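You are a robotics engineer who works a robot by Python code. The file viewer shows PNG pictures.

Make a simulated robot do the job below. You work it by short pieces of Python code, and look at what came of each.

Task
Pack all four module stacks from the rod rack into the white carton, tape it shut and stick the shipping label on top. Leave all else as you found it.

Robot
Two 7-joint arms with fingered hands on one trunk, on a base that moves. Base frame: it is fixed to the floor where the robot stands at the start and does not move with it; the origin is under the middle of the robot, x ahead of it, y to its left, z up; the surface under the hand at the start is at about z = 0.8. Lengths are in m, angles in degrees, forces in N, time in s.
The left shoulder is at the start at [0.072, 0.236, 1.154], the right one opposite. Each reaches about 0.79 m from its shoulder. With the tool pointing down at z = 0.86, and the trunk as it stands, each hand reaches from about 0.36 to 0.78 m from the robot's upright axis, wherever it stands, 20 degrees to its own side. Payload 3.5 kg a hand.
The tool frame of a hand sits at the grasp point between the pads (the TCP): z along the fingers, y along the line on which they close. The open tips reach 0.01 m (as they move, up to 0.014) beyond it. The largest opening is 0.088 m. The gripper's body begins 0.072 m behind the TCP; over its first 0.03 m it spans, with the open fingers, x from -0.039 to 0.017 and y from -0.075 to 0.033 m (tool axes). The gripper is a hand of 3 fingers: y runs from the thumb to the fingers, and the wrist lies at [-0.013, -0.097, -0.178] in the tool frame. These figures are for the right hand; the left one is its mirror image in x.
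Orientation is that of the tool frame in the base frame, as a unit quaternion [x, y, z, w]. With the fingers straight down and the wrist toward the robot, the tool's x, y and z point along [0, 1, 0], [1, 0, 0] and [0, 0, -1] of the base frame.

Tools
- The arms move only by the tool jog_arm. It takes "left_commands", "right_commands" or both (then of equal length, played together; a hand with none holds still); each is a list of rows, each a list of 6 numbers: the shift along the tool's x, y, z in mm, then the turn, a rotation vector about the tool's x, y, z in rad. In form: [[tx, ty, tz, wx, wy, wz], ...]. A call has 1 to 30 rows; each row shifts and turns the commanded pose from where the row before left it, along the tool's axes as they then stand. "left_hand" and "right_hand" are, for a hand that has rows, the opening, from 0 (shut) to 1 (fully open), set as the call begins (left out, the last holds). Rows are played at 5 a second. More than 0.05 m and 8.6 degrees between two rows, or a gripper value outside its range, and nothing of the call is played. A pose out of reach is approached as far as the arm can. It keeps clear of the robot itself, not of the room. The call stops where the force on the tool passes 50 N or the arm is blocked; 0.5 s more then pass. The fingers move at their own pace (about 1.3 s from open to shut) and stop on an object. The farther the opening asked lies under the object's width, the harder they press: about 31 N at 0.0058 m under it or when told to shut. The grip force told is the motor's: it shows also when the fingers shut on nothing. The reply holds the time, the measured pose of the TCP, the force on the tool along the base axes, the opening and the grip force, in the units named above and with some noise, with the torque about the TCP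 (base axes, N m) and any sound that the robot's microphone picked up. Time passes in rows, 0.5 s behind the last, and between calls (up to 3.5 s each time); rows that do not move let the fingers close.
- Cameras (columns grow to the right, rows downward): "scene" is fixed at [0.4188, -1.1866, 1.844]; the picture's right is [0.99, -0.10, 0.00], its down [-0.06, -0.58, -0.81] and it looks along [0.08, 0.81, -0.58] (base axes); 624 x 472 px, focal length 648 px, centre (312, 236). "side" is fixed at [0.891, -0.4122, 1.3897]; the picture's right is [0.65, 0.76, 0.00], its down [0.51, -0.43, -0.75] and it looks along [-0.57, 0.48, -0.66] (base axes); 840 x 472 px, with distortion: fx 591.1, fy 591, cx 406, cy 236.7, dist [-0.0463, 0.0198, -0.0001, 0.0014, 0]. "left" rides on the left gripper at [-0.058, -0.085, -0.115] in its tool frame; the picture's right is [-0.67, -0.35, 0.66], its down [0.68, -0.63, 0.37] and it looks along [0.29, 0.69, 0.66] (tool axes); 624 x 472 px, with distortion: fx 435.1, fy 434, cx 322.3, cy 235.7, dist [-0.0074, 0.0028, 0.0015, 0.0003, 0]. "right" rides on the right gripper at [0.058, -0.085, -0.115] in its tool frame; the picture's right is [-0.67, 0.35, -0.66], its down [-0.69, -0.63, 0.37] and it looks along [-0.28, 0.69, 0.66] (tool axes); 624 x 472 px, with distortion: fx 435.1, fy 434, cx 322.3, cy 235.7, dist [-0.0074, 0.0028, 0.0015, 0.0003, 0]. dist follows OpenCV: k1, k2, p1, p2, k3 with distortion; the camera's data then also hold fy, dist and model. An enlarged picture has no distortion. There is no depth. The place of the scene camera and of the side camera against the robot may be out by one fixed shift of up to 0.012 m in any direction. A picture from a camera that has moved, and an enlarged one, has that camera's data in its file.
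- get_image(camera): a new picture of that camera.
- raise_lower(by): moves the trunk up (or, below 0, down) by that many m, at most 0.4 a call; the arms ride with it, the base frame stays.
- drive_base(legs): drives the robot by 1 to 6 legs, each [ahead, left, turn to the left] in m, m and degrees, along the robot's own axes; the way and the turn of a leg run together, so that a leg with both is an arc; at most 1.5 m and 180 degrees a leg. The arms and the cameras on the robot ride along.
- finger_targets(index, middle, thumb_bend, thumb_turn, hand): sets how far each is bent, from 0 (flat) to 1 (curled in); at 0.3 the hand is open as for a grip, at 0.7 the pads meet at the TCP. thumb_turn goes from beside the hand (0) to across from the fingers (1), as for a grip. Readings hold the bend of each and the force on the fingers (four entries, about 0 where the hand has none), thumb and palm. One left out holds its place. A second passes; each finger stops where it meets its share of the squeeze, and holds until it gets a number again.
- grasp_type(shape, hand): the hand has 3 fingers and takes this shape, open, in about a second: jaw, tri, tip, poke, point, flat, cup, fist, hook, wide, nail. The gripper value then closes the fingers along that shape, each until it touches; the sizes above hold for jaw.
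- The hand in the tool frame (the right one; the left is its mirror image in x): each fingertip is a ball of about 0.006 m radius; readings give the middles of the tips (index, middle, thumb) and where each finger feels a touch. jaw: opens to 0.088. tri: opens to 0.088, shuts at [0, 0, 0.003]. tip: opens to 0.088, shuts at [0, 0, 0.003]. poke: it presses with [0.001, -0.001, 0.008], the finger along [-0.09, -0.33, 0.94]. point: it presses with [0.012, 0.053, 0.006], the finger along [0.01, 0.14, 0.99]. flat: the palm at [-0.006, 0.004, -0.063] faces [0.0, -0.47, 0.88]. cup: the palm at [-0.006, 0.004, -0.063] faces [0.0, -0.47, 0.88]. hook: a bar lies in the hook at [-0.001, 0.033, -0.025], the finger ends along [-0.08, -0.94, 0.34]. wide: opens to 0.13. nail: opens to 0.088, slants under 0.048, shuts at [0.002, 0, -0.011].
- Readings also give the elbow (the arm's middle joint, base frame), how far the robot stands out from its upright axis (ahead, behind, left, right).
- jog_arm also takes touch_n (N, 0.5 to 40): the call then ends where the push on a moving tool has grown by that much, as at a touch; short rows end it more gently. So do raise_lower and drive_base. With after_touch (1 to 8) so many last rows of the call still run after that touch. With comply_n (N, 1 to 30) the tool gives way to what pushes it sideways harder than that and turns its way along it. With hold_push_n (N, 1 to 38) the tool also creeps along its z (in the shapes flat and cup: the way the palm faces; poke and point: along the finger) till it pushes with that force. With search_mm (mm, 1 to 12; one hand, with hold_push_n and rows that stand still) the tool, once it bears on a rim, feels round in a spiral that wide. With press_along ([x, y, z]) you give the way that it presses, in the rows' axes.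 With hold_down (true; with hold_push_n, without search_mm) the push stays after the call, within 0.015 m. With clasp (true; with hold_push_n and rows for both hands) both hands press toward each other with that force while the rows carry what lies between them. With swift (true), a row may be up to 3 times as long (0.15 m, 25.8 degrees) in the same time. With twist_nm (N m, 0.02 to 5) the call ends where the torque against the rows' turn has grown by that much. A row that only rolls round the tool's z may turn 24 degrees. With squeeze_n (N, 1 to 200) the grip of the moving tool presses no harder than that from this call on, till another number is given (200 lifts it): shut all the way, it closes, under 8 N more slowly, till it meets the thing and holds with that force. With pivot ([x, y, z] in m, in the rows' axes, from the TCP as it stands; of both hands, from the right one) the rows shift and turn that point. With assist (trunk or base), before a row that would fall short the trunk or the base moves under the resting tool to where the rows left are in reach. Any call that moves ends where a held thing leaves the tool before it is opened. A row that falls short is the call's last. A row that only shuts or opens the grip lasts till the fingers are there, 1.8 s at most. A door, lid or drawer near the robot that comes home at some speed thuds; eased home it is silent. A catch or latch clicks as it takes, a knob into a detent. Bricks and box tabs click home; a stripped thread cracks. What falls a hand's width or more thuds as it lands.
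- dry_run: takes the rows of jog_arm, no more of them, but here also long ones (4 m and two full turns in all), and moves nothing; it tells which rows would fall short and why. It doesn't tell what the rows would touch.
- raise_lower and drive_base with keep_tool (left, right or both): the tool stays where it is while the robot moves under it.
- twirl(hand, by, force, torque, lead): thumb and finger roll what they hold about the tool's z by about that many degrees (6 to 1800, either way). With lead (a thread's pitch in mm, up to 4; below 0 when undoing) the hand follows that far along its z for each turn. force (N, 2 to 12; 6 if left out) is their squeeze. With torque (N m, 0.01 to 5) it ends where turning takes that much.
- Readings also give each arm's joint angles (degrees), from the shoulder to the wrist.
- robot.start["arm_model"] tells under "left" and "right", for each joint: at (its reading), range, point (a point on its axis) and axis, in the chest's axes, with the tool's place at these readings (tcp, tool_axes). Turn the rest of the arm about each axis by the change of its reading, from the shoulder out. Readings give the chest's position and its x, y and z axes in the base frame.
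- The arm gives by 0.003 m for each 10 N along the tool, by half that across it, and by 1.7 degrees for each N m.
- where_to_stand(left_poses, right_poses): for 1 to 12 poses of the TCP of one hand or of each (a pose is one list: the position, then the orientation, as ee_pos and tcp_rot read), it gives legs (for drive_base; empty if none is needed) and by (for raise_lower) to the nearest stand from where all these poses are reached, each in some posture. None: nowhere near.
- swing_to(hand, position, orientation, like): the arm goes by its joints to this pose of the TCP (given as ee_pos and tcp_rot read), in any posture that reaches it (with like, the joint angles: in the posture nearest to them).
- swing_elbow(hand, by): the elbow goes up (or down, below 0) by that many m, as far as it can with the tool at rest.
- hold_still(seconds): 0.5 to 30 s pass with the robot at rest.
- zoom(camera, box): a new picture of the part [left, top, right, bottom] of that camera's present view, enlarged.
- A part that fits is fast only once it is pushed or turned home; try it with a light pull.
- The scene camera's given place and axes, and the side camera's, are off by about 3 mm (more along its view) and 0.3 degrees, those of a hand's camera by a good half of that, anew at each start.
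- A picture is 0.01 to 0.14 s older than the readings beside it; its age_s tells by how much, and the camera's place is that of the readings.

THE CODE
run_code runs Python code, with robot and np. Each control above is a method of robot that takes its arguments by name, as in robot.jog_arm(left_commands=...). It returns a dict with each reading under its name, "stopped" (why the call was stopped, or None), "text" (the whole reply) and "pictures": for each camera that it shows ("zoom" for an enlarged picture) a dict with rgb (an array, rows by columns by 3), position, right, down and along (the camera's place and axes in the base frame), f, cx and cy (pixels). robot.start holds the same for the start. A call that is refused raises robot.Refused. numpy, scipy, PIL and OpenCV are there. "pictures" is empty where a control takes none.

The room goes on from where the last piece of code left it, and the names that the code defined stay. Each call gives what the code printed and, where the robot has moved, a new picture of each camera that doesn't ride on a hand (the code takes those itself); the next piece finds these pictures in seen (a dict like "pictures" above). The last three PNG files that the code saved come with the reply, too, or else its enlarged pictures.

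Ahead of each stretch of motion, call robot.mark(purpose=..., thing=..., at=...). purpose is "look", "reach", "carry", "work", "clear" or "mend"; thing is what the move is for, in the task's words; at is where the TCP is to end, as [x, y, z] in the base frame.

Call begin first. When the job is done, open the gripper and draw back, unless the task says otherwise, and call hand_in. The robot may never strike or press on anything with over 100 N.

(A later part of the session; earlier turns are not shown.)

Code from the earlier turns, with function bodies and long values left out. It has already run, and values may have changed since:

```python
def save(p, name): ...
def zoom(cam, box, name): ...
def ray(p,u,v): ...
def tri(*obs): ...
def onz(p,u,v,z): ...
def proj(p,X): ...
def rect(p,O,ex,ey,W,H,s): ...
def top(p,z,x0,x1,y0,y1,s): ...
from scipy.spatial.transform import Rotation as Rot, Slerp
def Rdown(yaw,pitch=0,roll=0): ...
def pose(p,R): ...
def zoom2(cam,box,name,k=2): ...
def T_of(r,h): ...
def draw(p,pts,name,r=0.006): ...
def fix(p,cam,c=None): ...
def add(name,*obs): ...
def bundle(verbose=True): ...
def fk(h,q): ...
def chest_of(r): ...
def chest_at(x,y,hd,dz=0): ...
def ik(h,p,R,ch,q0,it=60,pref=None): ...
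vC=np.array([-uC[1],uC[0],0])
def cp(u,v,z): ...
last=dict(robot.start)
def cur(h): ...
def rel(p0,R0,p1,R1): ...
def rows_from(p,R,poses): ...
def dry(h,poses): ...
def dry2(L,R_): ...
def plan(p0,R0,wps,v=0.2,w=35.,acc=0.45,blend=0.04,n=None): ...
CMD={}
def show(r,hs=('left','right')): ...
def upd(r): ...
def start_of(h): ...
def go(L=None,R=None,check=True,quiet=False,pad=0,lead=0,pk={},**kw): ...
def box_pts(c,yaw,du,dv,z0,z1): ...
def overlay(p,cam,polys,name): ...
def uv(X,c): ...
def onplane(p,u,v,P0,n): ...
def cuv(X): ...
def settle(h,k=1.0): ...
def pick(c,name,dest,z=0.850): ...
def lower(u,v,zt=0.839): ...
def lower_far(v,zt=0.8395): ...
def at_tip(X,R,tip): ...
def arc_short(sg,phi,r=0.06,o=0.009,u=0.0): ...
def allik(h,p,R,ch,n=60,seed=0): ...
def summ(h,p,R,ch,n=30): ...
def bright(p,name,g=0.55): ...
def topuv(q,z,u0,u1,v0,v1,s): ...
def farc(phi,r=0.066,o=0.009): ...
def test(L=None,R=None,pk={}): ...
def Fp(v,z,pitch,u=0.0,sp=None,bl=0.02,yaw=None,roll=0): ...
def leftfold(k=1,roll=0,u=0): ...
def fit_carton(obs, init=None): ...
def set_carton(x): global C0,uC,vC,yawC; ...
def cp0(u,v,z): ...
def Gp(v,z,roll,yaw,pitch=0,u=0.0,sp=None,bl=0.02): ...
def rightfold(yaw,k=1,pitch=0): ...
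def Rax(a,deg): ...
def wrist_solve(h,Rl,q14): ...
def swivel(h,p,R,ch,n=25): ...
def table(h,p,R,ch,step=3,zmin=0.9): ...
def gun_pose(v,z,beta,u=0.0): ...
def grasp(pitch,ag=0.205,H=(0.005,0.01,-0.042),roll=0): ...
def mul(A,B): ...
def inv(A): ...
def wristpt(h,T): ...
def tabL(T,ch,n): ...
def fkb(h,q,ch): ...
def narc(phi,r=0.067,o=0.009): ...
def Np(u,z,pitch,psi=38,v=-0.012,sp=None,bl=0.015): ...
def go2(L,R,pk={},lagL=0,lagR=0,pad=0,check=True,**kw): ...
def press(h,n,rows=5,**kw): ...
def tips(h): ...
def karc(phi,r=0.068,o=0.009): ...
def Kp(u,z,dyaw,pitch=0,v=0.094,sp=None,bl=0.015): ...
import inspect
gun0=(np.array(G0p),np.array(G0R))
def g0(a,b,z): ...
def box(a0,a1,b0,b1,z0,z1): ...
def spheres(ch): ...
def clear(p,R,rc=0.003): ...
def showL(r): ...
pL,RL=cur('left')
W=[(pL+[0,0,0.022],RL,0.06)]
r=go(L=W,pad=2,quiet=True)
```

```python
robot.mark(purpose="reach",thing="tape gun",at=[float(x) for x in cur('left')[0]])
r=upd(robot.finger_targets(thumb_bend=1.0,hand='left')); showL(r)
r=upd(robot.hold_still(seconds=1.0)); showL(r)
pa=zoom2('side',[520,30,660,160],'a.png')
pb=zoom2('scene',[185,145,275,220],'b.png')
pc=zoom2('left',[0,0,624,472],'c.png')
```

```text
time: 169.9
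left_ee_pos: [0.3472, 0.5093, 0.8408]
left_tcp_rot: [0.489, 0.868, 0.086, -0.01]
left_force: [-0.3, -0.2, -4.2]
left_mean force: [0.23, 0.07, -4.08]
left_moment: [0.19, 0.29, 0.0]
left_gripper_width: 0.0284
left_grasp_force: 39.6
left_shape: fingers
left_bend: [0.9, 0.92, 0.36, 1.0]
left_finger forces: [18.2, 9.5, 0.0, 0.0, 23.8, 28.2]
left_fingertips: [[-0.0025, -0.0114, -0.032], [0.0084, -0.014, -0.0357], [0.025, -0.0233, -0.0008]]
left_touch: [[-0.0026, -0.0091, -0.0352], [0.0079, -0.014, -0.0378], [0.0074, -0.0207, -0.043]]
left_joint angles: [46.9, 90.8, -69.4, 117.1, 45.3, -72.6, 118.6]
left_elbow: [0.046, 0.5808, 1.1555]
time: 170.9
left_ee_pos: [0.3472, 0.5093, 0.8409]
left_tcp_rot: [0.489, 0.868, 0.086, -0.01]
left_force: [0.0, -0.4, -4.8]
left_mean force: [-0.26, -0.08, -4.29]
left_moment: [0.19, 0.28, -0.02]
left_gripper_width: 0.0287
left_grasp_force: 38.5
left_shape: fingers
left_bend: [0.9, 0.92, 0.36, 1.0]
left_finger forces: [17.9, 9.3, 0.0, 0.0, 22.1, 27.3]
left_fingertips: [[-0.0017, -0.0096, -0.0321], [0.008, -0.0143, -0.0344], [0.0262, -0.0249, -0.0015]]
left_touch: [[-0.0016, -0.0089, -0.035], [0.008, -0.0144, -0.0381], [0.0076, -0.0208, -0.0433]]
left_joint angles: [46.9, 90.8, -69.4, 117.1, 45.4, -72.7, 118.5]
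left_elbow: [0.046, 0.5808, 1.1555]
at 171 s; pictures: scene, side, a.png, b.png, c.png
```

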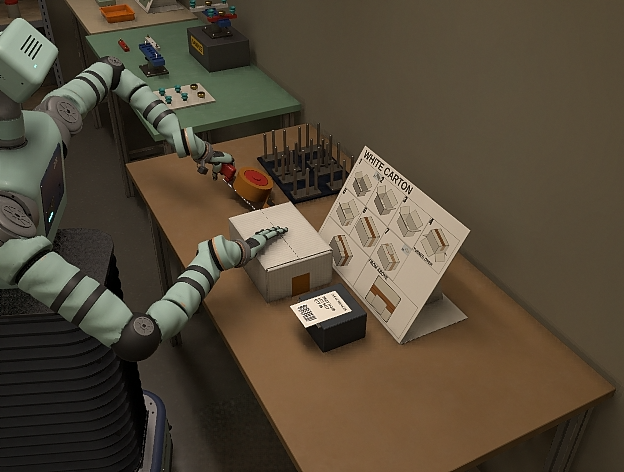

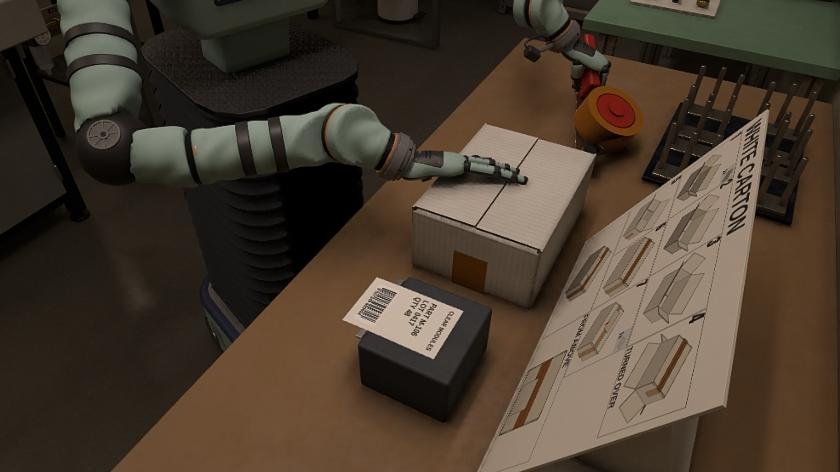

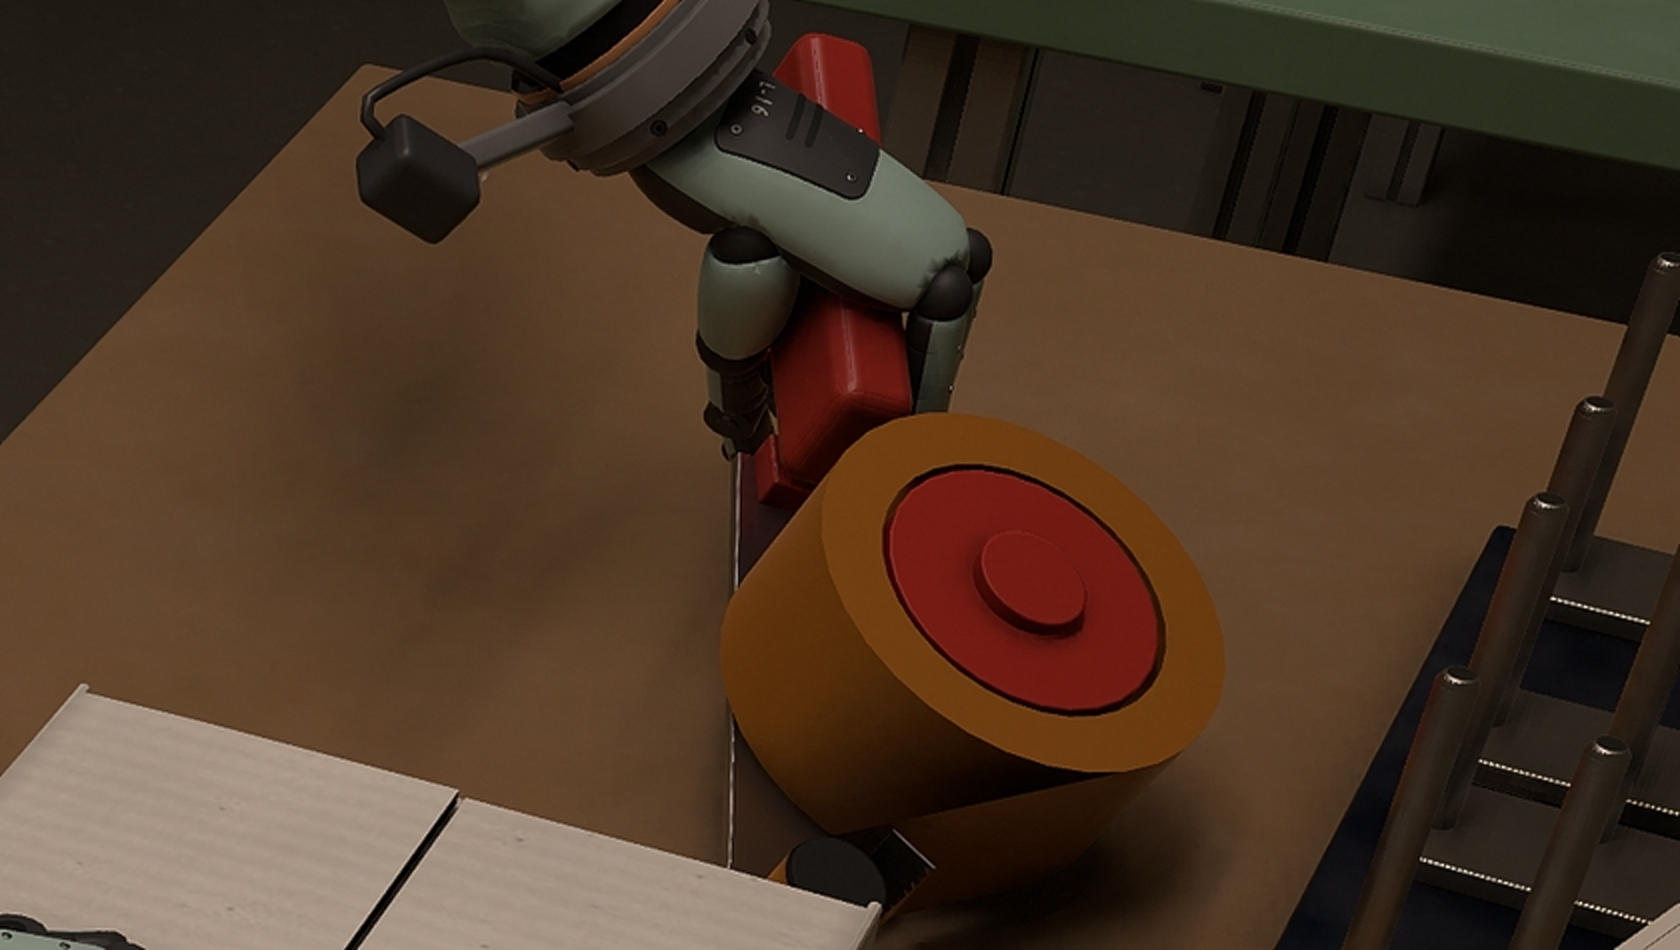

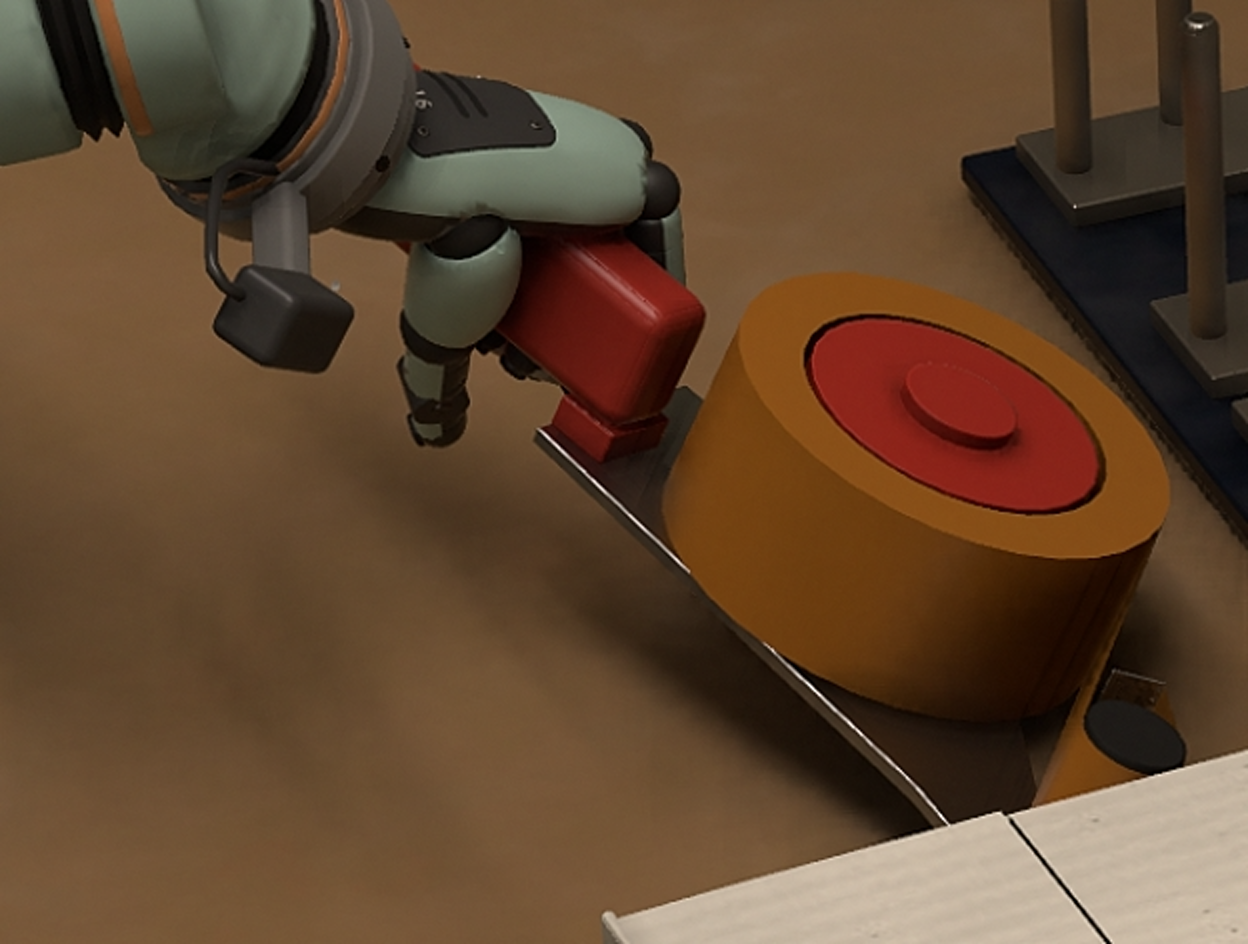

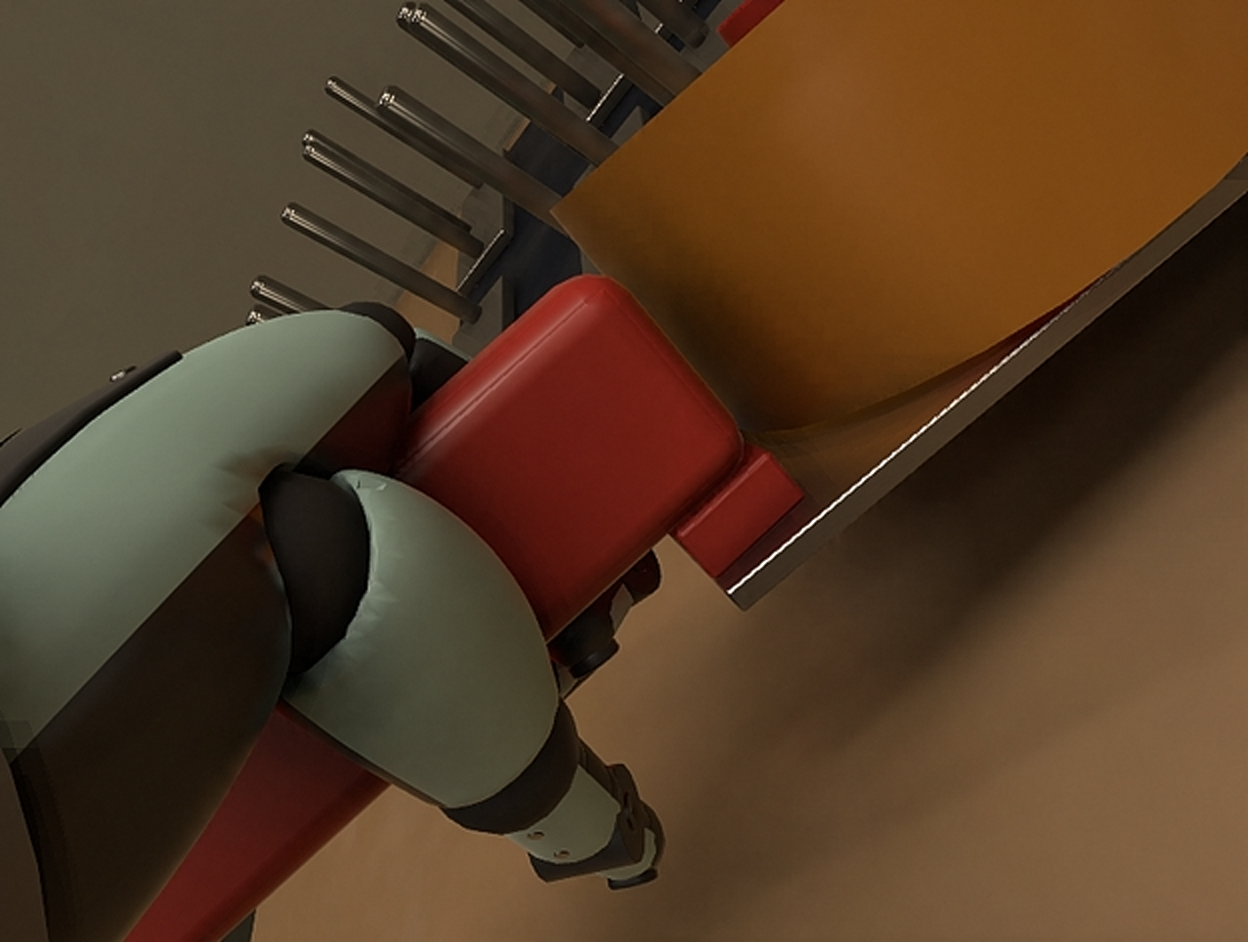

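```python
robot.mark(purpose="mend",thing="tape gun",at=[float(x) for x in cur('left')[0]])
def fing(): print('bend',last['left_bend'],'F',last['left_finger forces'],'tips',last['left_fingertips'],'touch',last.get('left_touch'),'f',last.get('left_mean force'),'M',last['left_moment'],last['stopped'])
r=upd(robot.finger_targets(thumb_bend=0.25,thumb_turn=0.78,hand='left')); fing()
r=upd(robot.finger_targets(thumb_bend=1.0,hand='left')); fing()
pa=zoom2('side',[520,30,680,160],'a.png')
pb=zoom2('scene',[185,145,285,220],'b.png')
pc=zoom2('left',[0,0,624,472],'c.png')
```

```text
bend [0.9, 0.92, 0.33, 1.0] F [20.3, 8.9, 0.0, 0.1, 0.3, 20.7] tips [[-0.0014, -0.0104, -0.0333], [0.0082, -0.0143, -0.0362], [0.0046, -0.0377, 0.0045]] touch [[-0.0009, -0.0092, -0.0353], [0.0077, -0.0134, -0.0376], [0.0016, -0.0214, -0.0432]] f [0.04, -0.22, -4.24] M [0.21, 0.26, -0.03] None
bend [0.9, 0.92, 0.79, 0.86] F [27.0, 6.6, 0.0, 0.0, 42.2, 36.9] tips [[-0.0024, -0.0098, -0.0331], [0.0077, -0.0143, -0.0366], [-0.016, 0.0077, -0.0102]] touch [[-0.01, 0.0193, -0.0601], [0.0071, -0.0117, -0.0383], [-0.0167, 0.0072, -0.0127]] f [0.11, -0.38, -4.15] M [0.18, 0.29, -0.03] None
at 173 s; pictures: scene, side, a.png, b.png, c.png
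```

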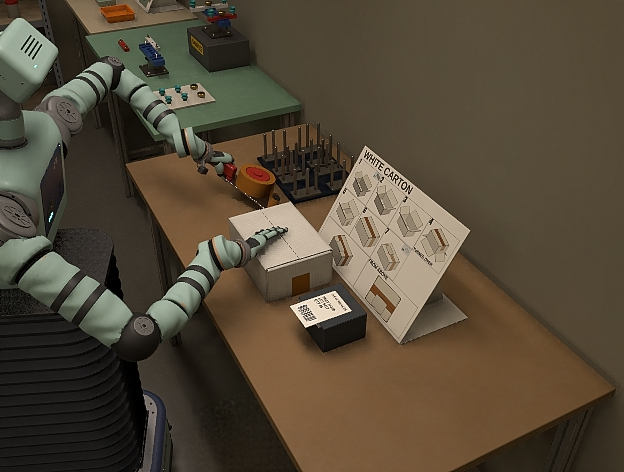

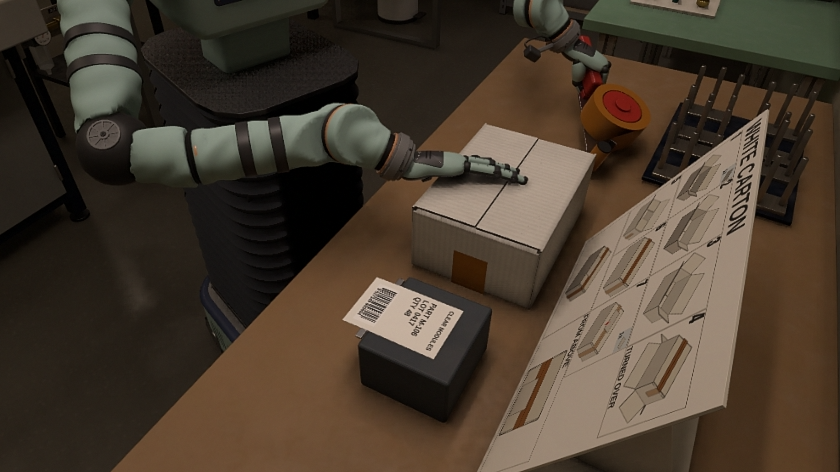

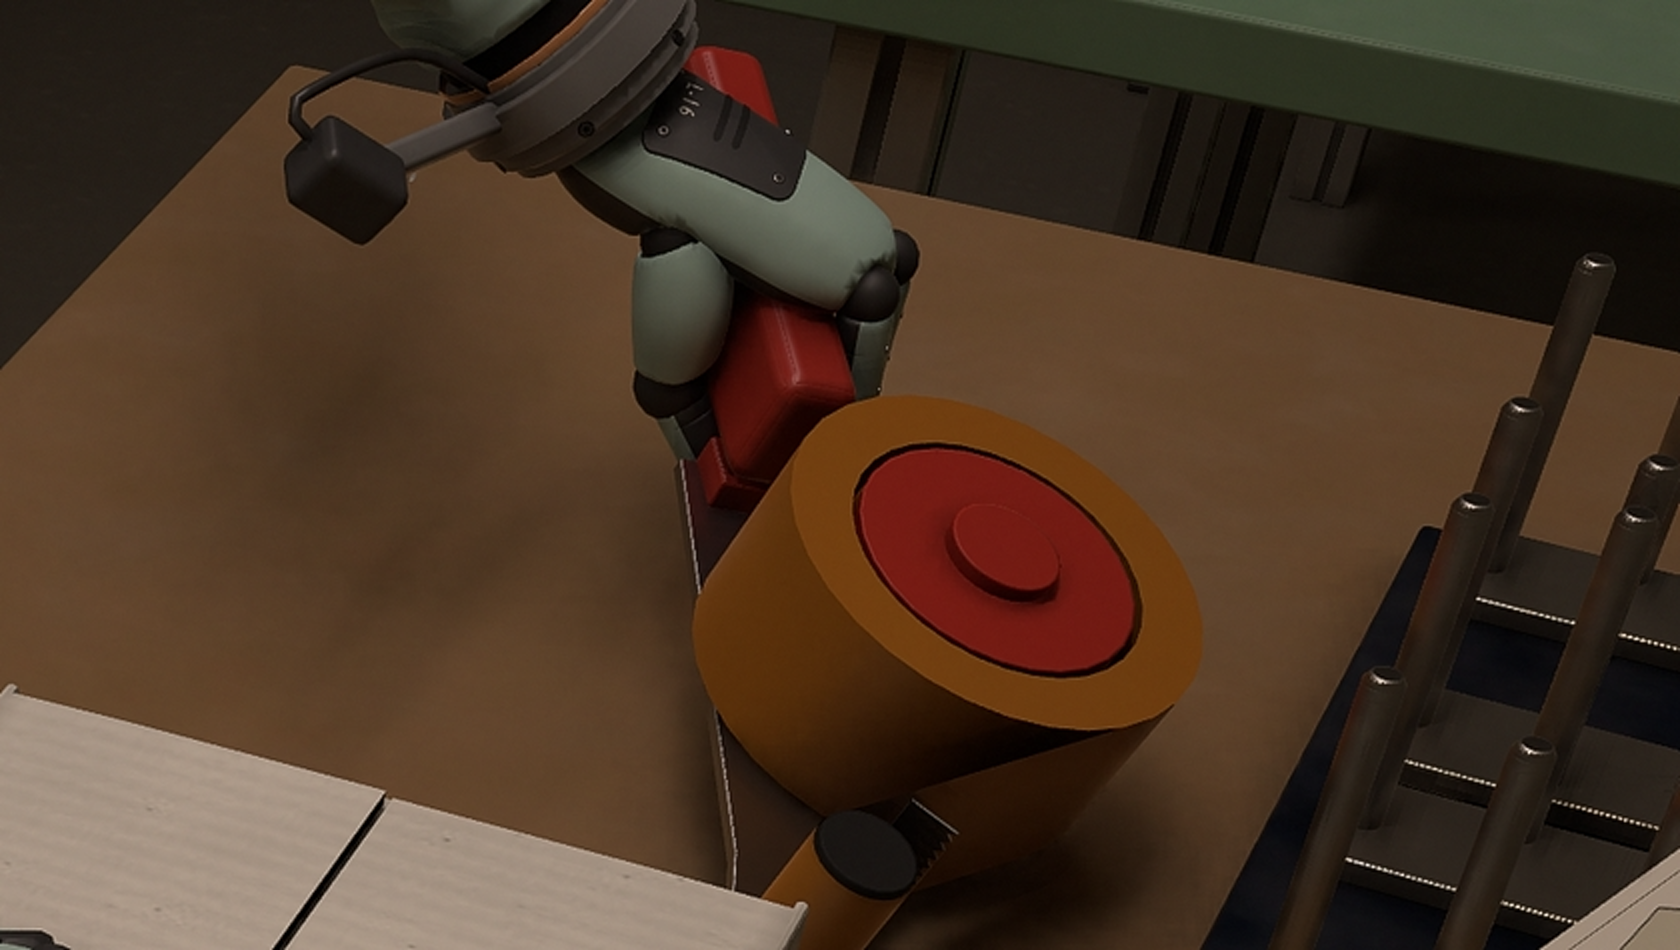

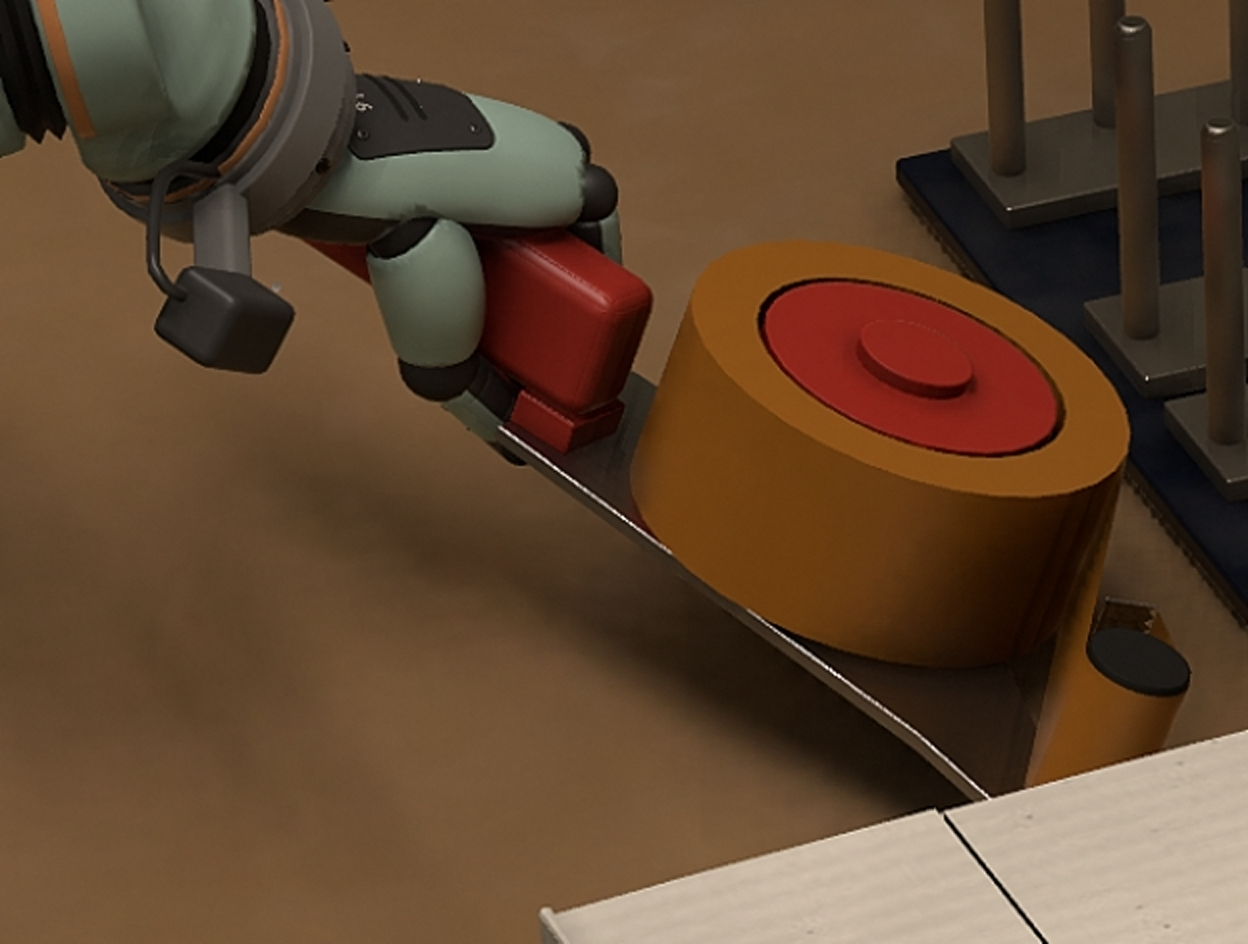

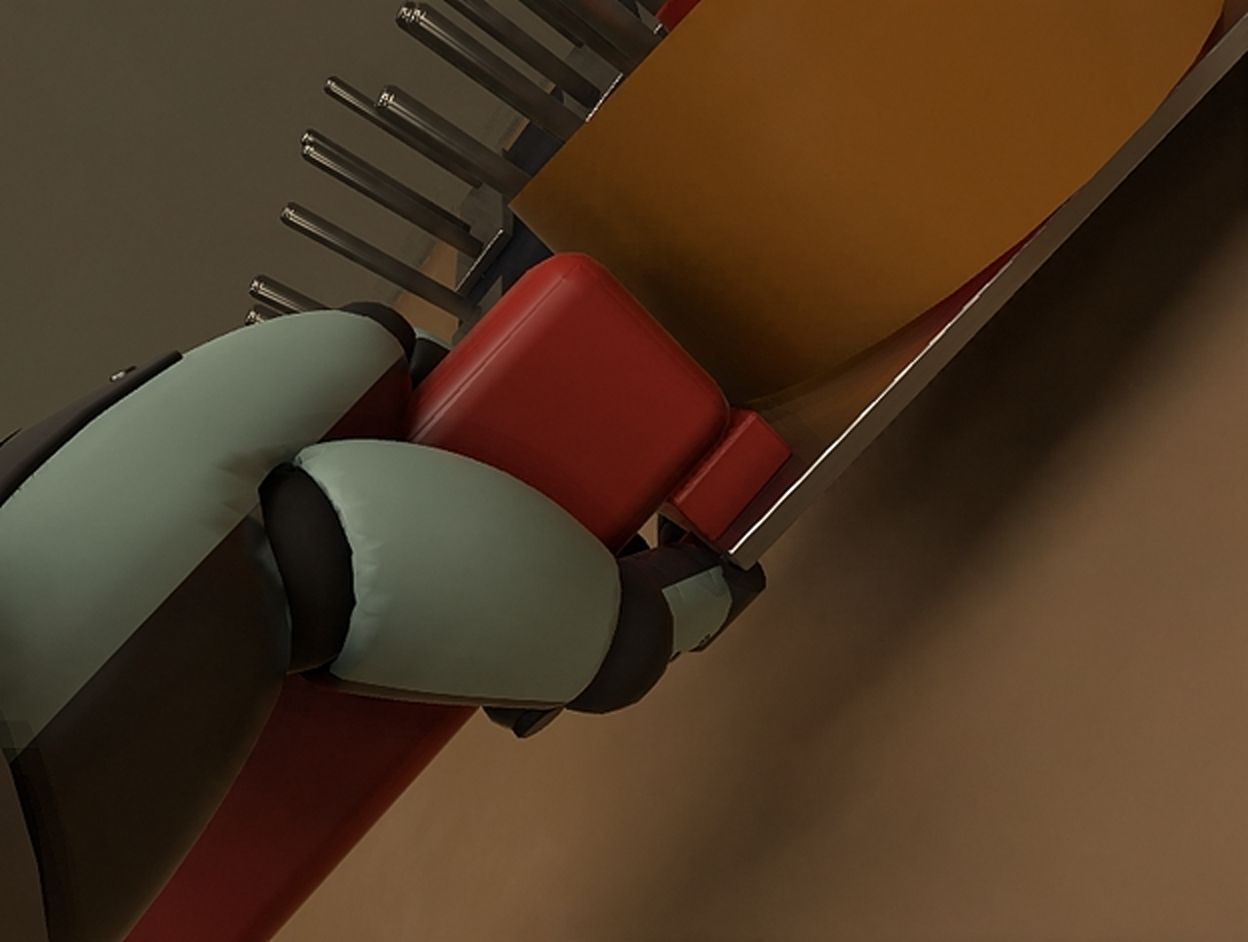

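```python
from scipy.optimize import least_squares
GF={'K':np.array([0.1044,0.0599,-0.028]),'R':np.array([0,0,-0.0256]),'P':np.array([0.1832,0.0197,0.0273])}
def circ(c,r,n=48): t=np.linspace(0,2*np.pi,n,endpoint=False); return np.c_[c[0]+r*np.cos(t),c[1]+r*np.sin(t),np.full(n,c[2])]
def gun_polys(G):
    p,R=G; L=[circ((0.1044,0.0599,-0.0245),0.054),circ((0.1044,0.0599,0.024),0.054),circ((0,0,-0.0256),0.012),circ((0,0,0.024),0.012),circ((0.1044,0.0599,-0.028),0.012),np.array([[0.0114,0.0263,-0.025],[0.0114,0.0263,0.025]])]
    for z in(-0.015,0.015): L.append(np.array([[0.164,0.0225,z],[0.288,0.0225,z],[0.288,0.0435,z],[0.164,0.0435,z]]))
    L.append(np.array([GF['P'],[0.03,0.0,0.0273]]))
    return [p+x@R.T for x in L]
def fit_gun(obs,G,rim=[]):
    def res(x):
        R=G[1]@Rot.from_rotvec(x[3:]).as_matrix(); p=G[0]+x[:3]; o=[]
        for q,k,u,v in obs:
            X=p+R@GF[k]; d=(X-q['position'])@q['along']; o+=list((proj(q,X)[0]-[u,v])*d/q['f']*1000)
        for q,zz,u,v in rim:
            X=onplane2(q,u,v,p+R@np.array([0,0,zz]),R[:,2]); C=p+circ((0.1044,0.0599,zz),0.054,720)@R.T
            d=(C[0]-q['position'])@q['along']; o.append(np.linalg.norm(proj(q,C)-[u,v],axis=1).min()*d/q['f']*1000)
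        return np.array(o)
    s=least_squares(res,np.zeros(6),x_scale=[.01]*3+[.1]*3,diff_step=None); x=s.x
    print('res mm',s.fun.round(1))
    return G[0]+x[:3],G[1]@Rot.from_rotvec(x[3:]).as_matrix()
def onplane2(q,u,v,p,n):
    o,d=ray(q,u,v); return o+d*((p-o)@n)/(d@n)
qa=fix(pa,'side'); qb=fix(pb,'scene'); qc=fix(pc,'left')
G=fit_gun([(qa,'K',1007,547),(qa,'R',866,853),(qa,'P',683,461),(qb,'K',915,352),(qb,'R',1139,659),(qb,'P',502,428),(qc,'P',731,554)],gun0)
print(G[0].round(4),G[1].round(3))
TG=mul(inv(cur('left')),G); print('gun in tool',TG[0].round(4),TG[1].round(3))
overlay(pa,'side',gun_polys(G),'a.png'); overlay(pb,'scene',gun_polys(G),'b.png'); overlay(pc,'left',gun_polys(G),'c.png')
```

```text
res mm [ 0.2 -0.7 -0.4 -0.5  0.3 -0.1  1.8  0.1  0.7  0.5 -1.2  0.5 -0.   0.7]
[0.4784 0.3462 0.8451] [[-0.752  0.575 -0.323]
 [ 0.606  0.796  0.005]
 [ 0.26  -0.192 -0.946]]
gun in tool [-0.2066  0.0295 -0.0213] [[ 0.932  0.355  0.077]
 [-0.297  0.866 -0.403]
 [-0.21   0.352  0.912]]
at 173 s; pictures: a.png, b.png, c.png
```

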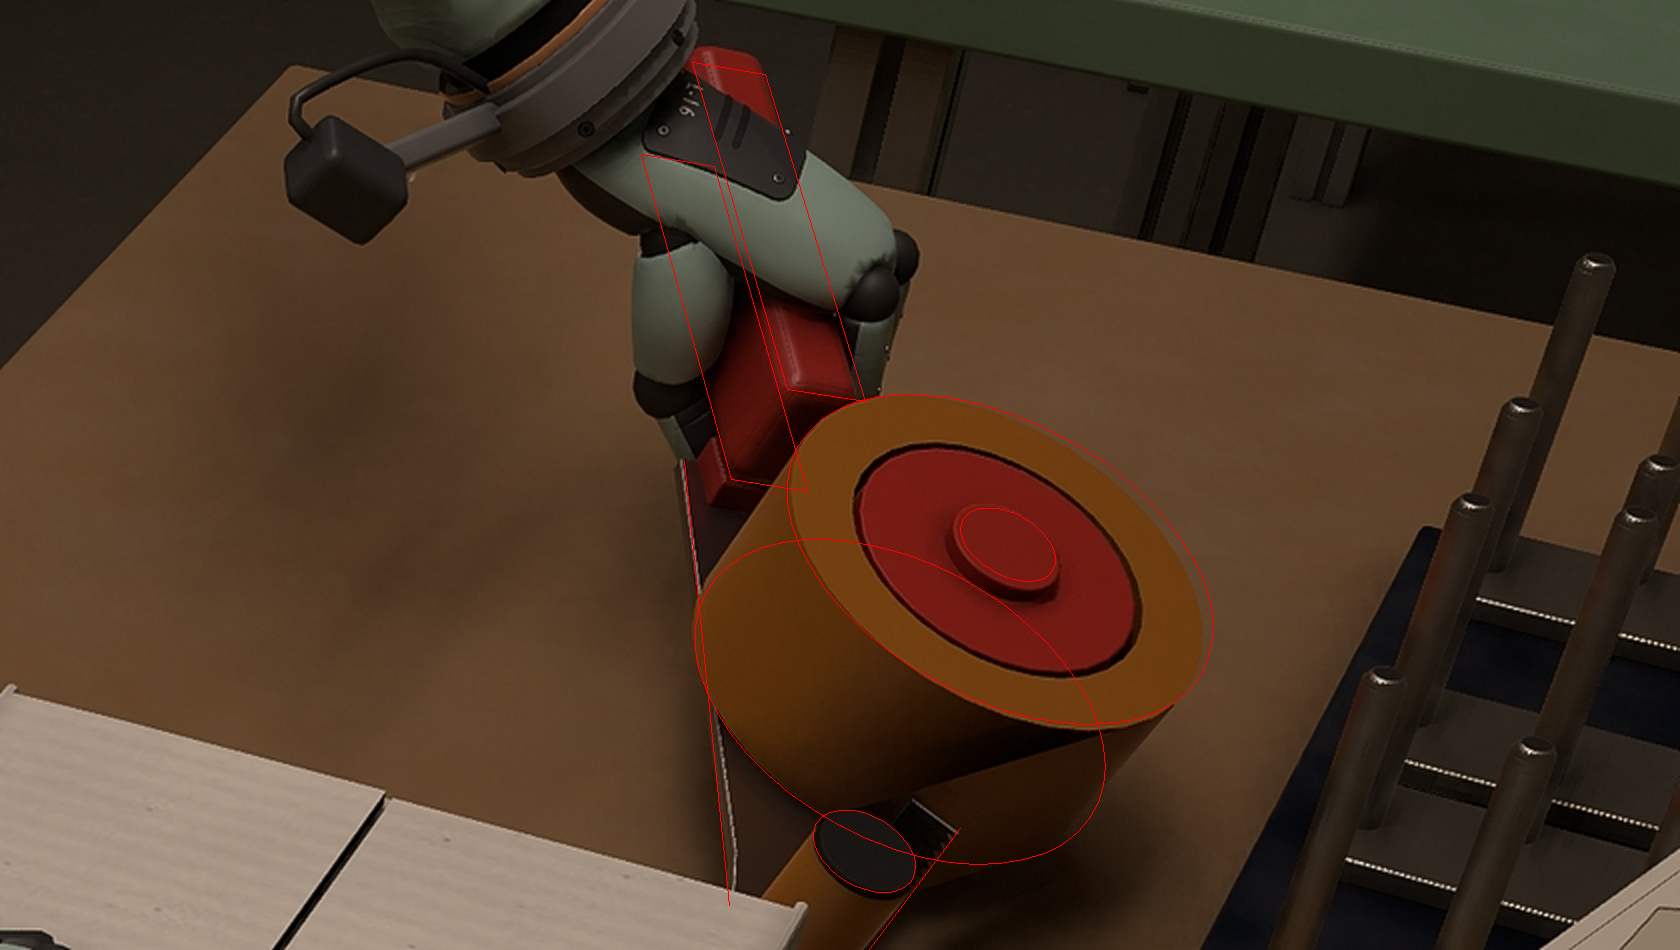

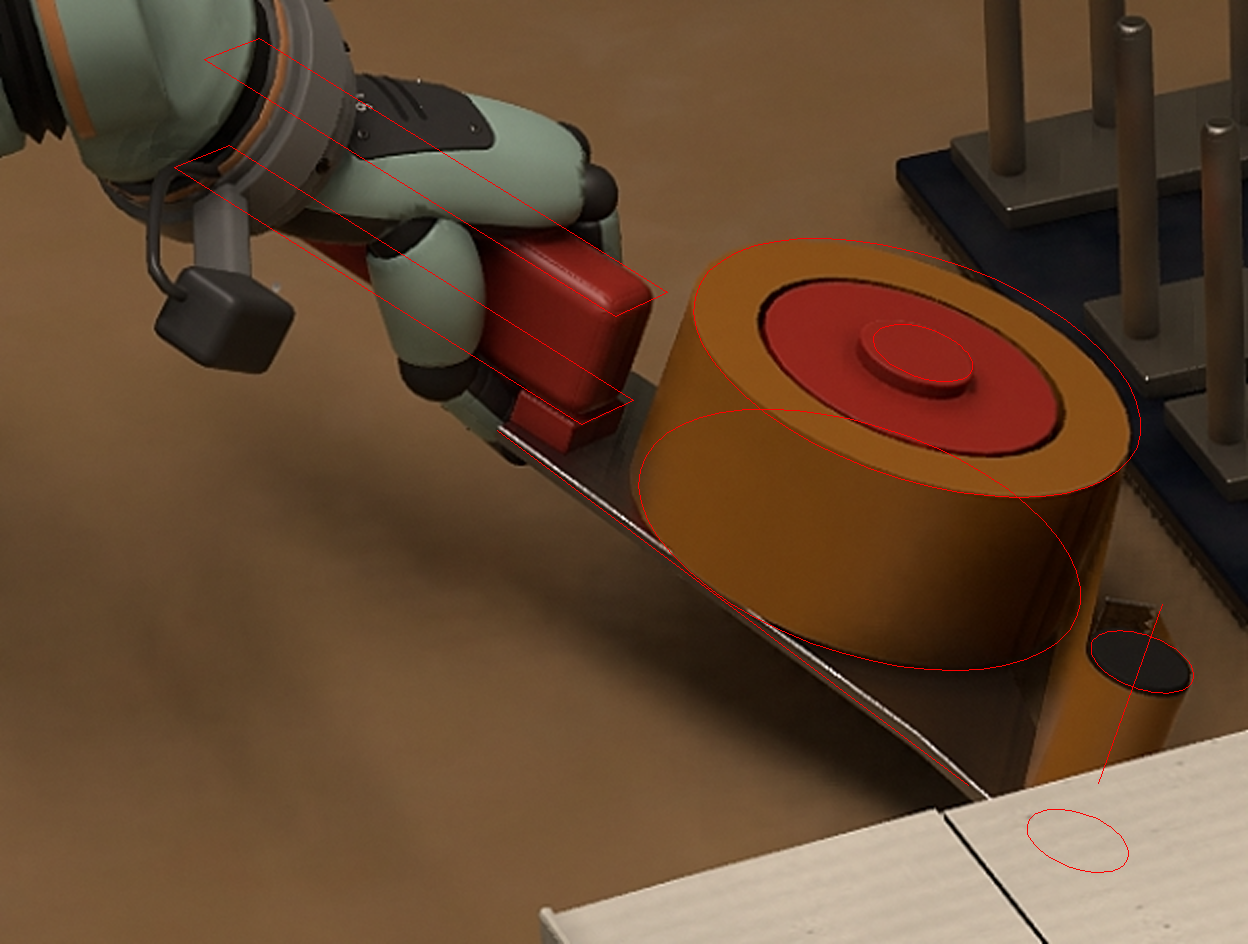

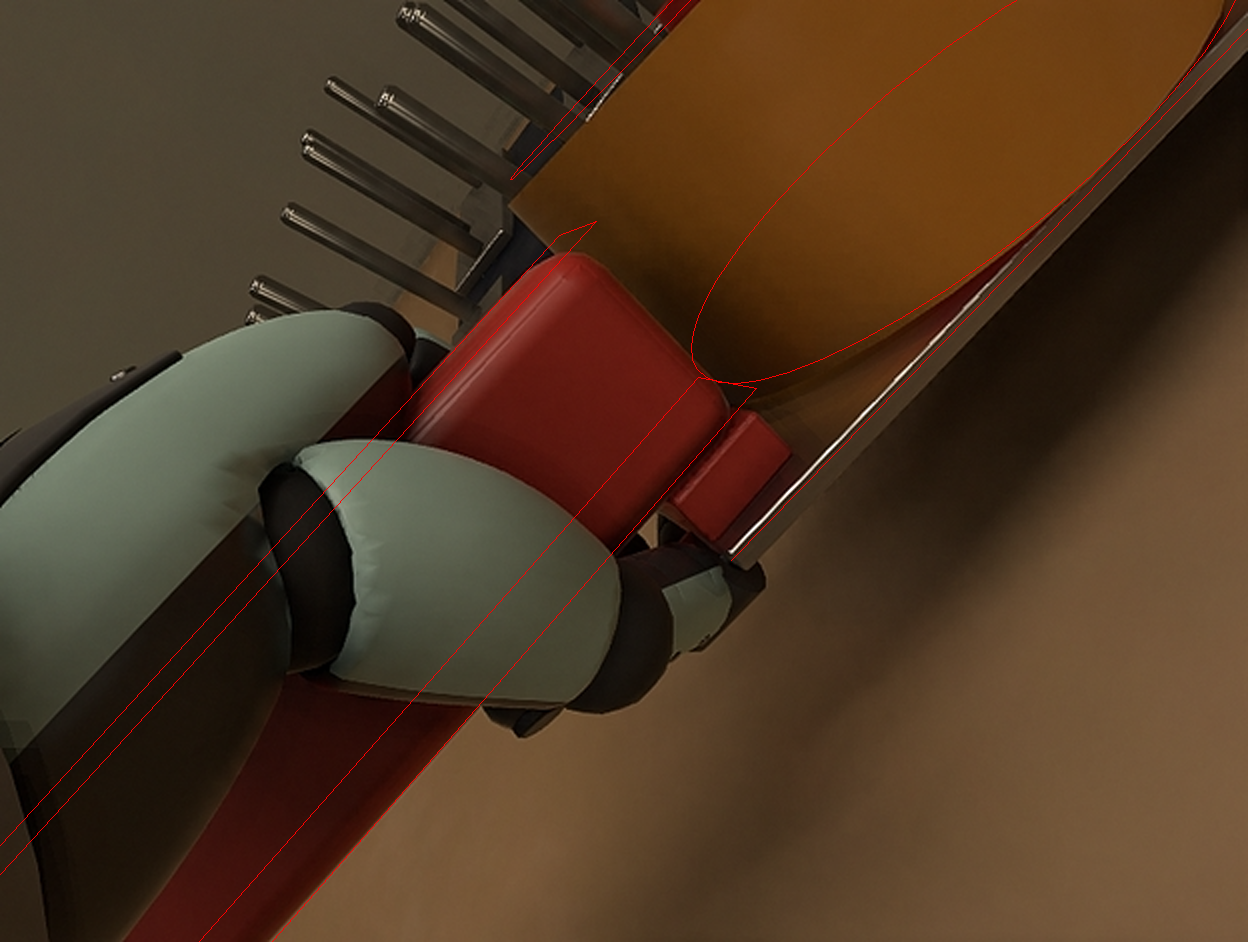

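```python
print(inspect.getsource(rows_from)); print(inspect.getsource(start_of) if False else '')
def gun_now(): return mul(cur('left'),TG)
def tool_of(G): return mul(G,inv(TG))
def gplan(wps,piv=(0.1,0.02,0),**pk):
    st=start_of('left'); G=mul(st,TG); piv=np.array(piv,float)
    W=[(w[0]+w[1]@piv,w[1])+tuple(w[2:]) for w in wps]
    PP=plan(G[0]+G[1]@piv,G[1],W,**pk)
    return st,[tool_of((p-R@piv,R)) for p,R in PP]
def gshow(G):
    R=G[1]; a=R[:,0]; n=R[:,2]
    return 'roller uvz %s beta %.1f axis(v,z) %.1f %.1f'%(cuv(G[0]).round(4),np.degrees(np.arctan2(a[2],a@vC)),np.degrees(np.arcsin(n@vC)),np.degrees(np.arcsin(n[2])))
def glow(PP):
    for T in PP:
        G=mul(T,TG); P=np.array([cuv(x) for x in np.vstack(gun_polys(G)[:6])]); i=P[:,2].argmin()
        print(gshow(G),'low',P[i].round(3),'umax',P[:,0].max().round(3),'wrist',cuv(T[0]+T[1]@[0.013,-0.097,-0.178]).round(2))
def gdry(st,PP):
    n=len(PP)
    if n>30: PP=[PP[i] for i in np.round(np.linspace(0,n-1,30)).astype(int)]
    t=robot.dry_run(left_commands=rows_from(*st,PP))['text']; return n,[l for l in t.split('\n') if 'fingertips' not in l]
def gog(wps,piv=(0.1,0.02,0),pk={},pad=0,check=True,**kw):
    st,PP=gplan(wps,piv,**pk); PP=PP+[PP[-1]]*pad; rows=rows_from(*st,PP)
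    if check:
        n,t=gdry(st,PP)
        if not any('every row is in reach' in l for l in t): print(t); raise RuntimeError('reach')
    for i in range(0,len(rows),30):
        r=upd(robot.jog_arm(left_commands=rows[i:i+30],**kw))
        if r['stopped']: break
    if r['stopped'] or any(k in kw for k in('hold_push_n','comply_n')): CMD.pop('left',None)
    else: CMD['left']=PP[-1]
    print(len(rows),'rows'); show(r,['left']); print(gshow(gun_now())); return r
settle('left')
Gc=gun_now()
Rmid=Gc[1]@Rot.from_rotvec(0.12*Rot.from_matrix(Gc[1].T@gun_pose(0,0,55)[1]).as_rotvec()).as_matrix()
WT=[(Gc[0]+[-0.015,0,0.10],Rmid,0.18,0.04),gun_pose(0.08,0.995,58)+(0.2,0.06),gun_pose(-0.11,0.985,84)+(0.2,0.05),gun_pose(-0.155,0.925,88)+(0.12,)]
st,PP=gplan(WT,v=0.18,w=36); glow(PP); print(gdry(st,PP))
ch=chest_of(last)
for name,G in (('start88',gun_pose(-0.135,0.855,88)),('edge',gun_pose(-0.13,0.918,80)),('top',gun_pose(0,0.918,70)),('edge',gun_pose(0.12,0.918,55)),('wall',gun_pose(0.135,0.855,38)),('cut',gun_pose(0.15,0.86,75))):
    p,R=tool_of(G); print(' ',name,p.round(3)); 
    for q,e in [a for a in swivel('left',p,R,ch) if a[0][5]<0 and a[1][2]>0.95][::4]: print('    ',q.round(0),e.round(2))
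```

```text
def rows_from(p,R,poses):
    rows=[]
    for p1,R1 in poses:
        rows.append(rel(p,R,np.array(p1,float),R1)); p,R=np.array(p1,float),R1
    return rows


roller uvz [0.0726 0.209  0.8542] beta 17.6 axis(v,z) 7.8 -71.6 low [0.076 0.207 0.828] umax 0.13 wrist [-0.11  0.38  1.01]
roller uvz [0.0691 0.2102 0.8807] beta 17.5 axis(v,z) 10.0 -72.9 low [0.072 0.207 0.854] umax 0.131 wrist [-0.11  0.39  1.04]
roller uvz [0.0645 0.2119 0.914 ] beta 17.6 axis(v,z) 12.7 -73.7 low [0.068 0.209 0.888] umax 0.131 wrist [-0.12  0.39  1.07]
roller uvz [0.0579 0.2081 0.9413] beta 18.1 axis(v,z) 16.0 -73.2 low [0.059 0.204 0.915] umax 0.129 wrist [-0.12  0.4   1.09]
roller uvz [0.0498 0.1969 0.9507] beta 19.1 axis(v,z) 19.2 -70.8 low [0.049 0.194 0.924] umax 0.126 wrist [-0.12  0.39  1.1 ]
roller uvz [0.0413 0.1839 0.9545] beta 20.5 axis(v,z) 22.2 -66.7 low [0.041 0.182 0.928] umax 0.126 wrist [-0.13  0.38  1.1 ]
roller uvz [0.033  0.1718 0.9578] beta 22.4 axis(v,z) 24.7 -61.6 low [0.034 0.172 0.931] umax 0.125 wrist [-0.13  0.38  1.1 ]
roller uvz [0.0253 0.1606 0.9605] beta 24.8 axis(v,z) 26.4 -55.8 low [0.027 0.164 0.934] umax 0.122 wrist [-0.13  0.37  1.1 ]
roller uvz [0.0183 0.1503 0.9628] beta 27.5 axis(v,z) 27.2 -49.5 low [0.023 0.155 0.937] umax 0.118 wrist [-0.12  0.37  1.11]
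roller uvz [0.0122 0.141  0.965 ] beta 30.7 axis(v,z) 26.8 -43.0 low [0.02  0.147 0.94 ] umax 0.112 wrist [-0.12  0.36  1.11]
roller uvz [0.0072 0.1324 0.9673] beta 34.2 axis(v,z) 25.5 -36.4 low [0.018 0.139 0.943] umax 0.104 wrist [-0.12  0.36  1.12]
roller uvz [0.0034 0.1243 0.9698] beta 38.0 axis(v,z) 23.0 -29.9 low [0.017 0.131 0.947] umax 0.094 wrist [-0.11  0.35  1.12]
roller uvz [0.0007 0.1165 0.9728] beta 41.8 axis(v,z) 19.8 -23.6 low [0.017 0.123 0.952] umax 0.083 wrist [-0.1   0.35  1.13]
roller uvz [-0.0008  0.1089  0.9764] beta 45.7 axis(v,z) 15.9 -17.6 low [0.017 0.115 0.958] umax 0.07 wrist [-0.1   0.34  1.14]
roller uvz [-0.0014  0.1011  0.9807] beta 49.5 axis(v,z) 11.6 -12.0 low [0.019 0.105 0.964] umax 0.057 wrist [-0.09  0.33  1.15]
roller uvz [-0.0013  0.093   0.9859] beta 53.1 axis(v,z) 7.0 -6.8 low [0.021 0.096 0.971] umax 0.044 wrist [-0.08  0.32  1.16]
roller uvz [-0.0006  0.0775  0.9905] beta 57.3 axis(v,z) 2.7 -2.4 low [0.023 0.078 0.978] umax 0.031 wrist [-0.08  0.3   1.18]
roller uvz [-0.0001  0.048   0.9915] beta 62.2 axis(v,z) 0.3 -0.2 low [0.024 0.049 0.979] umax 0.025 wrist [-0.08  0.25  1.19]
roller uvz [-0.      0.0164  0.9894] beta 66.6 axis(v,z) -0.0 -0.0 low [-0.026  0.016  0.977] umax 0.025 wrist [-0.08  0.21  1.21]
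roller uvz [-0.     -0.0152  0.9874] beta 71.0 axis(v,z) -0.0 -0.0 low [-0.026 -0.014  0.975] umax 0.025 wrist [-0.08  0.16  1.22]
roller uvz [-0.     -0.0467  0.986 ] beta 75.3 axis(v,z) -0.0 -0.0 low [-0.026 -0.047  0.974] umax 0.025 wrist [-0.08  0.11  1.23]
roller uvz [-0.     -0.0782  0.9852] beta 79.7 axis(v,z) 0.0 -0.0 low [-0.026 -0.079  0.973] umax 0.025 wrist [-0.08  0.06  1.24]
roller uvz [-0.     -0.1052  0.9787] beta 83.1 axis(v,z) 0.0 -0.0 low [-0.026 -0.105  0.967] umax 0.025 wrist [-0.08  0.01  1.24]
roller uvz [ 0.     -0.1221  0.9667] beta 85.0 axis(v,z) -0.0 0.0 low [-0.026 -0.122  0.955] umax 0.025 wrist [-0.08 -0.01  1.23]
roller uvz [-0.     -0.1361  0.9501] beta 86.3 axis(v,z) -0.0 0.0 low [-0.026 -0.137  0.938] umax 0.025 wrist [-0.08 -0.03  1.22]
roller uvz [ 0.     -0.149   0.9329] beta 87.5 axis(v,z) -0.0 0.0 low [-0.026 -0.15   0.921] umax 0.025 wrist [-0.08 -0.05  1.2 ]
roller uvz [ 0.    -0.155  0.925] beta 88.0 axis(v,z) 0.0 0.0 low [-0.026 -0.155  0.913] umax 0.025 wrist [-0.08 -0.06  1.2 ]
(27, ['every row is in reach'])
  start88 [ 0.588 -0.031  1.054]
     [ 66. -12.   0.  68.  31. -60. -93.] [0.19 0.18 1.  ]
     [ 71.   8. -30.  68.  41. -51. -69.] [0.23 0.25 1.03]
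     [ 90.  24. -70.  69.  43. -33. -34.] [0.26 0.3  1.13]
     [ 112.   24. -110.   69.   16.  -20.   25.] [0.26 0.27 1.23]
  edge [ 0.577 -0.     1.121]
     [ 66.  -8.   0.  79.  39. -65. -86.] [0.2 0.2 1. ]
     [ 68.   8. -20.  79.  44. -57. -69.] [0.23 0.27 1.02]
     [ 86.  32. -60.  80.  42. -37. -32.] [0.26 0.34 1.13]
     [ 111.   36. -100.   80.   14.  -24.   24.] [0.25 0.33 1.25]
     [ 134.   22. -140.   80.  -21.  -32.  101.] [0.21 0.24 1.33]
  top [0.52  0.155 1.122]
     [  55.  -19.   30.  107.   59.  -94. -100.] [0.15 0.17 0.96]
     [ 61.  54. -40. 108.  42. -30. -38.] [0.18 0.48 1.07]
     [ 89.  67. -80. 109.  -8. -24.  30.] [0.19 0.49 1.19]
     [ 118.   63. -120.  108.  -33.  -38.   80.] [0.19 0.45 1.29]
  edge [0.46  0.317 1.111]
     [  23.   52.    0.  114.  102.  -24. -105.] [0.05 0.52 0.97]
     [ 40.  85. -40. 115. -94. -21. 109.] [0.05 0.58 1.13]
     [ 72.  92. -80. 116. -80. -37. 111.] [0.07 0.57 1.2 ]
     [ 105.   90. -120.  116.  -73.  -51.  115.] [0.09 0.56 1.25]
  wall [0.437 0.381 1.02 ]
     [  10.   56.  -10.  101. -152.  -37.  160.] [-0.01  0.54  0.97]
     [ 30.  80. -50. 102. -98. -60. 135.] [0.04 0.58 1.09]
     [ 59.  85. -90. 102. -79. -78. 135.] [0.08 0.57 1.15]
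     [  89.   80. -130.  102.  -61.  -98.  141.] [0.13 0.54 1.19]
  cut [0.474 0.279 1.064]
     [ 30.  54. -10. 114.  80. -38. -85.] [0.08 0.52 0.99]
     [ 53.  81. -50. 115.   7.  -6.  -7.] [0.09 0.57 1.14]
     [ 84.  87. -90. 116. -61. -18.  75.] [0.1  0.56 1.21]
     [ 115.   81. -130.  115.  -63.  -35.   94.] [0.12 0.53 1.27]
at 173 s; pictures: scene, side
```

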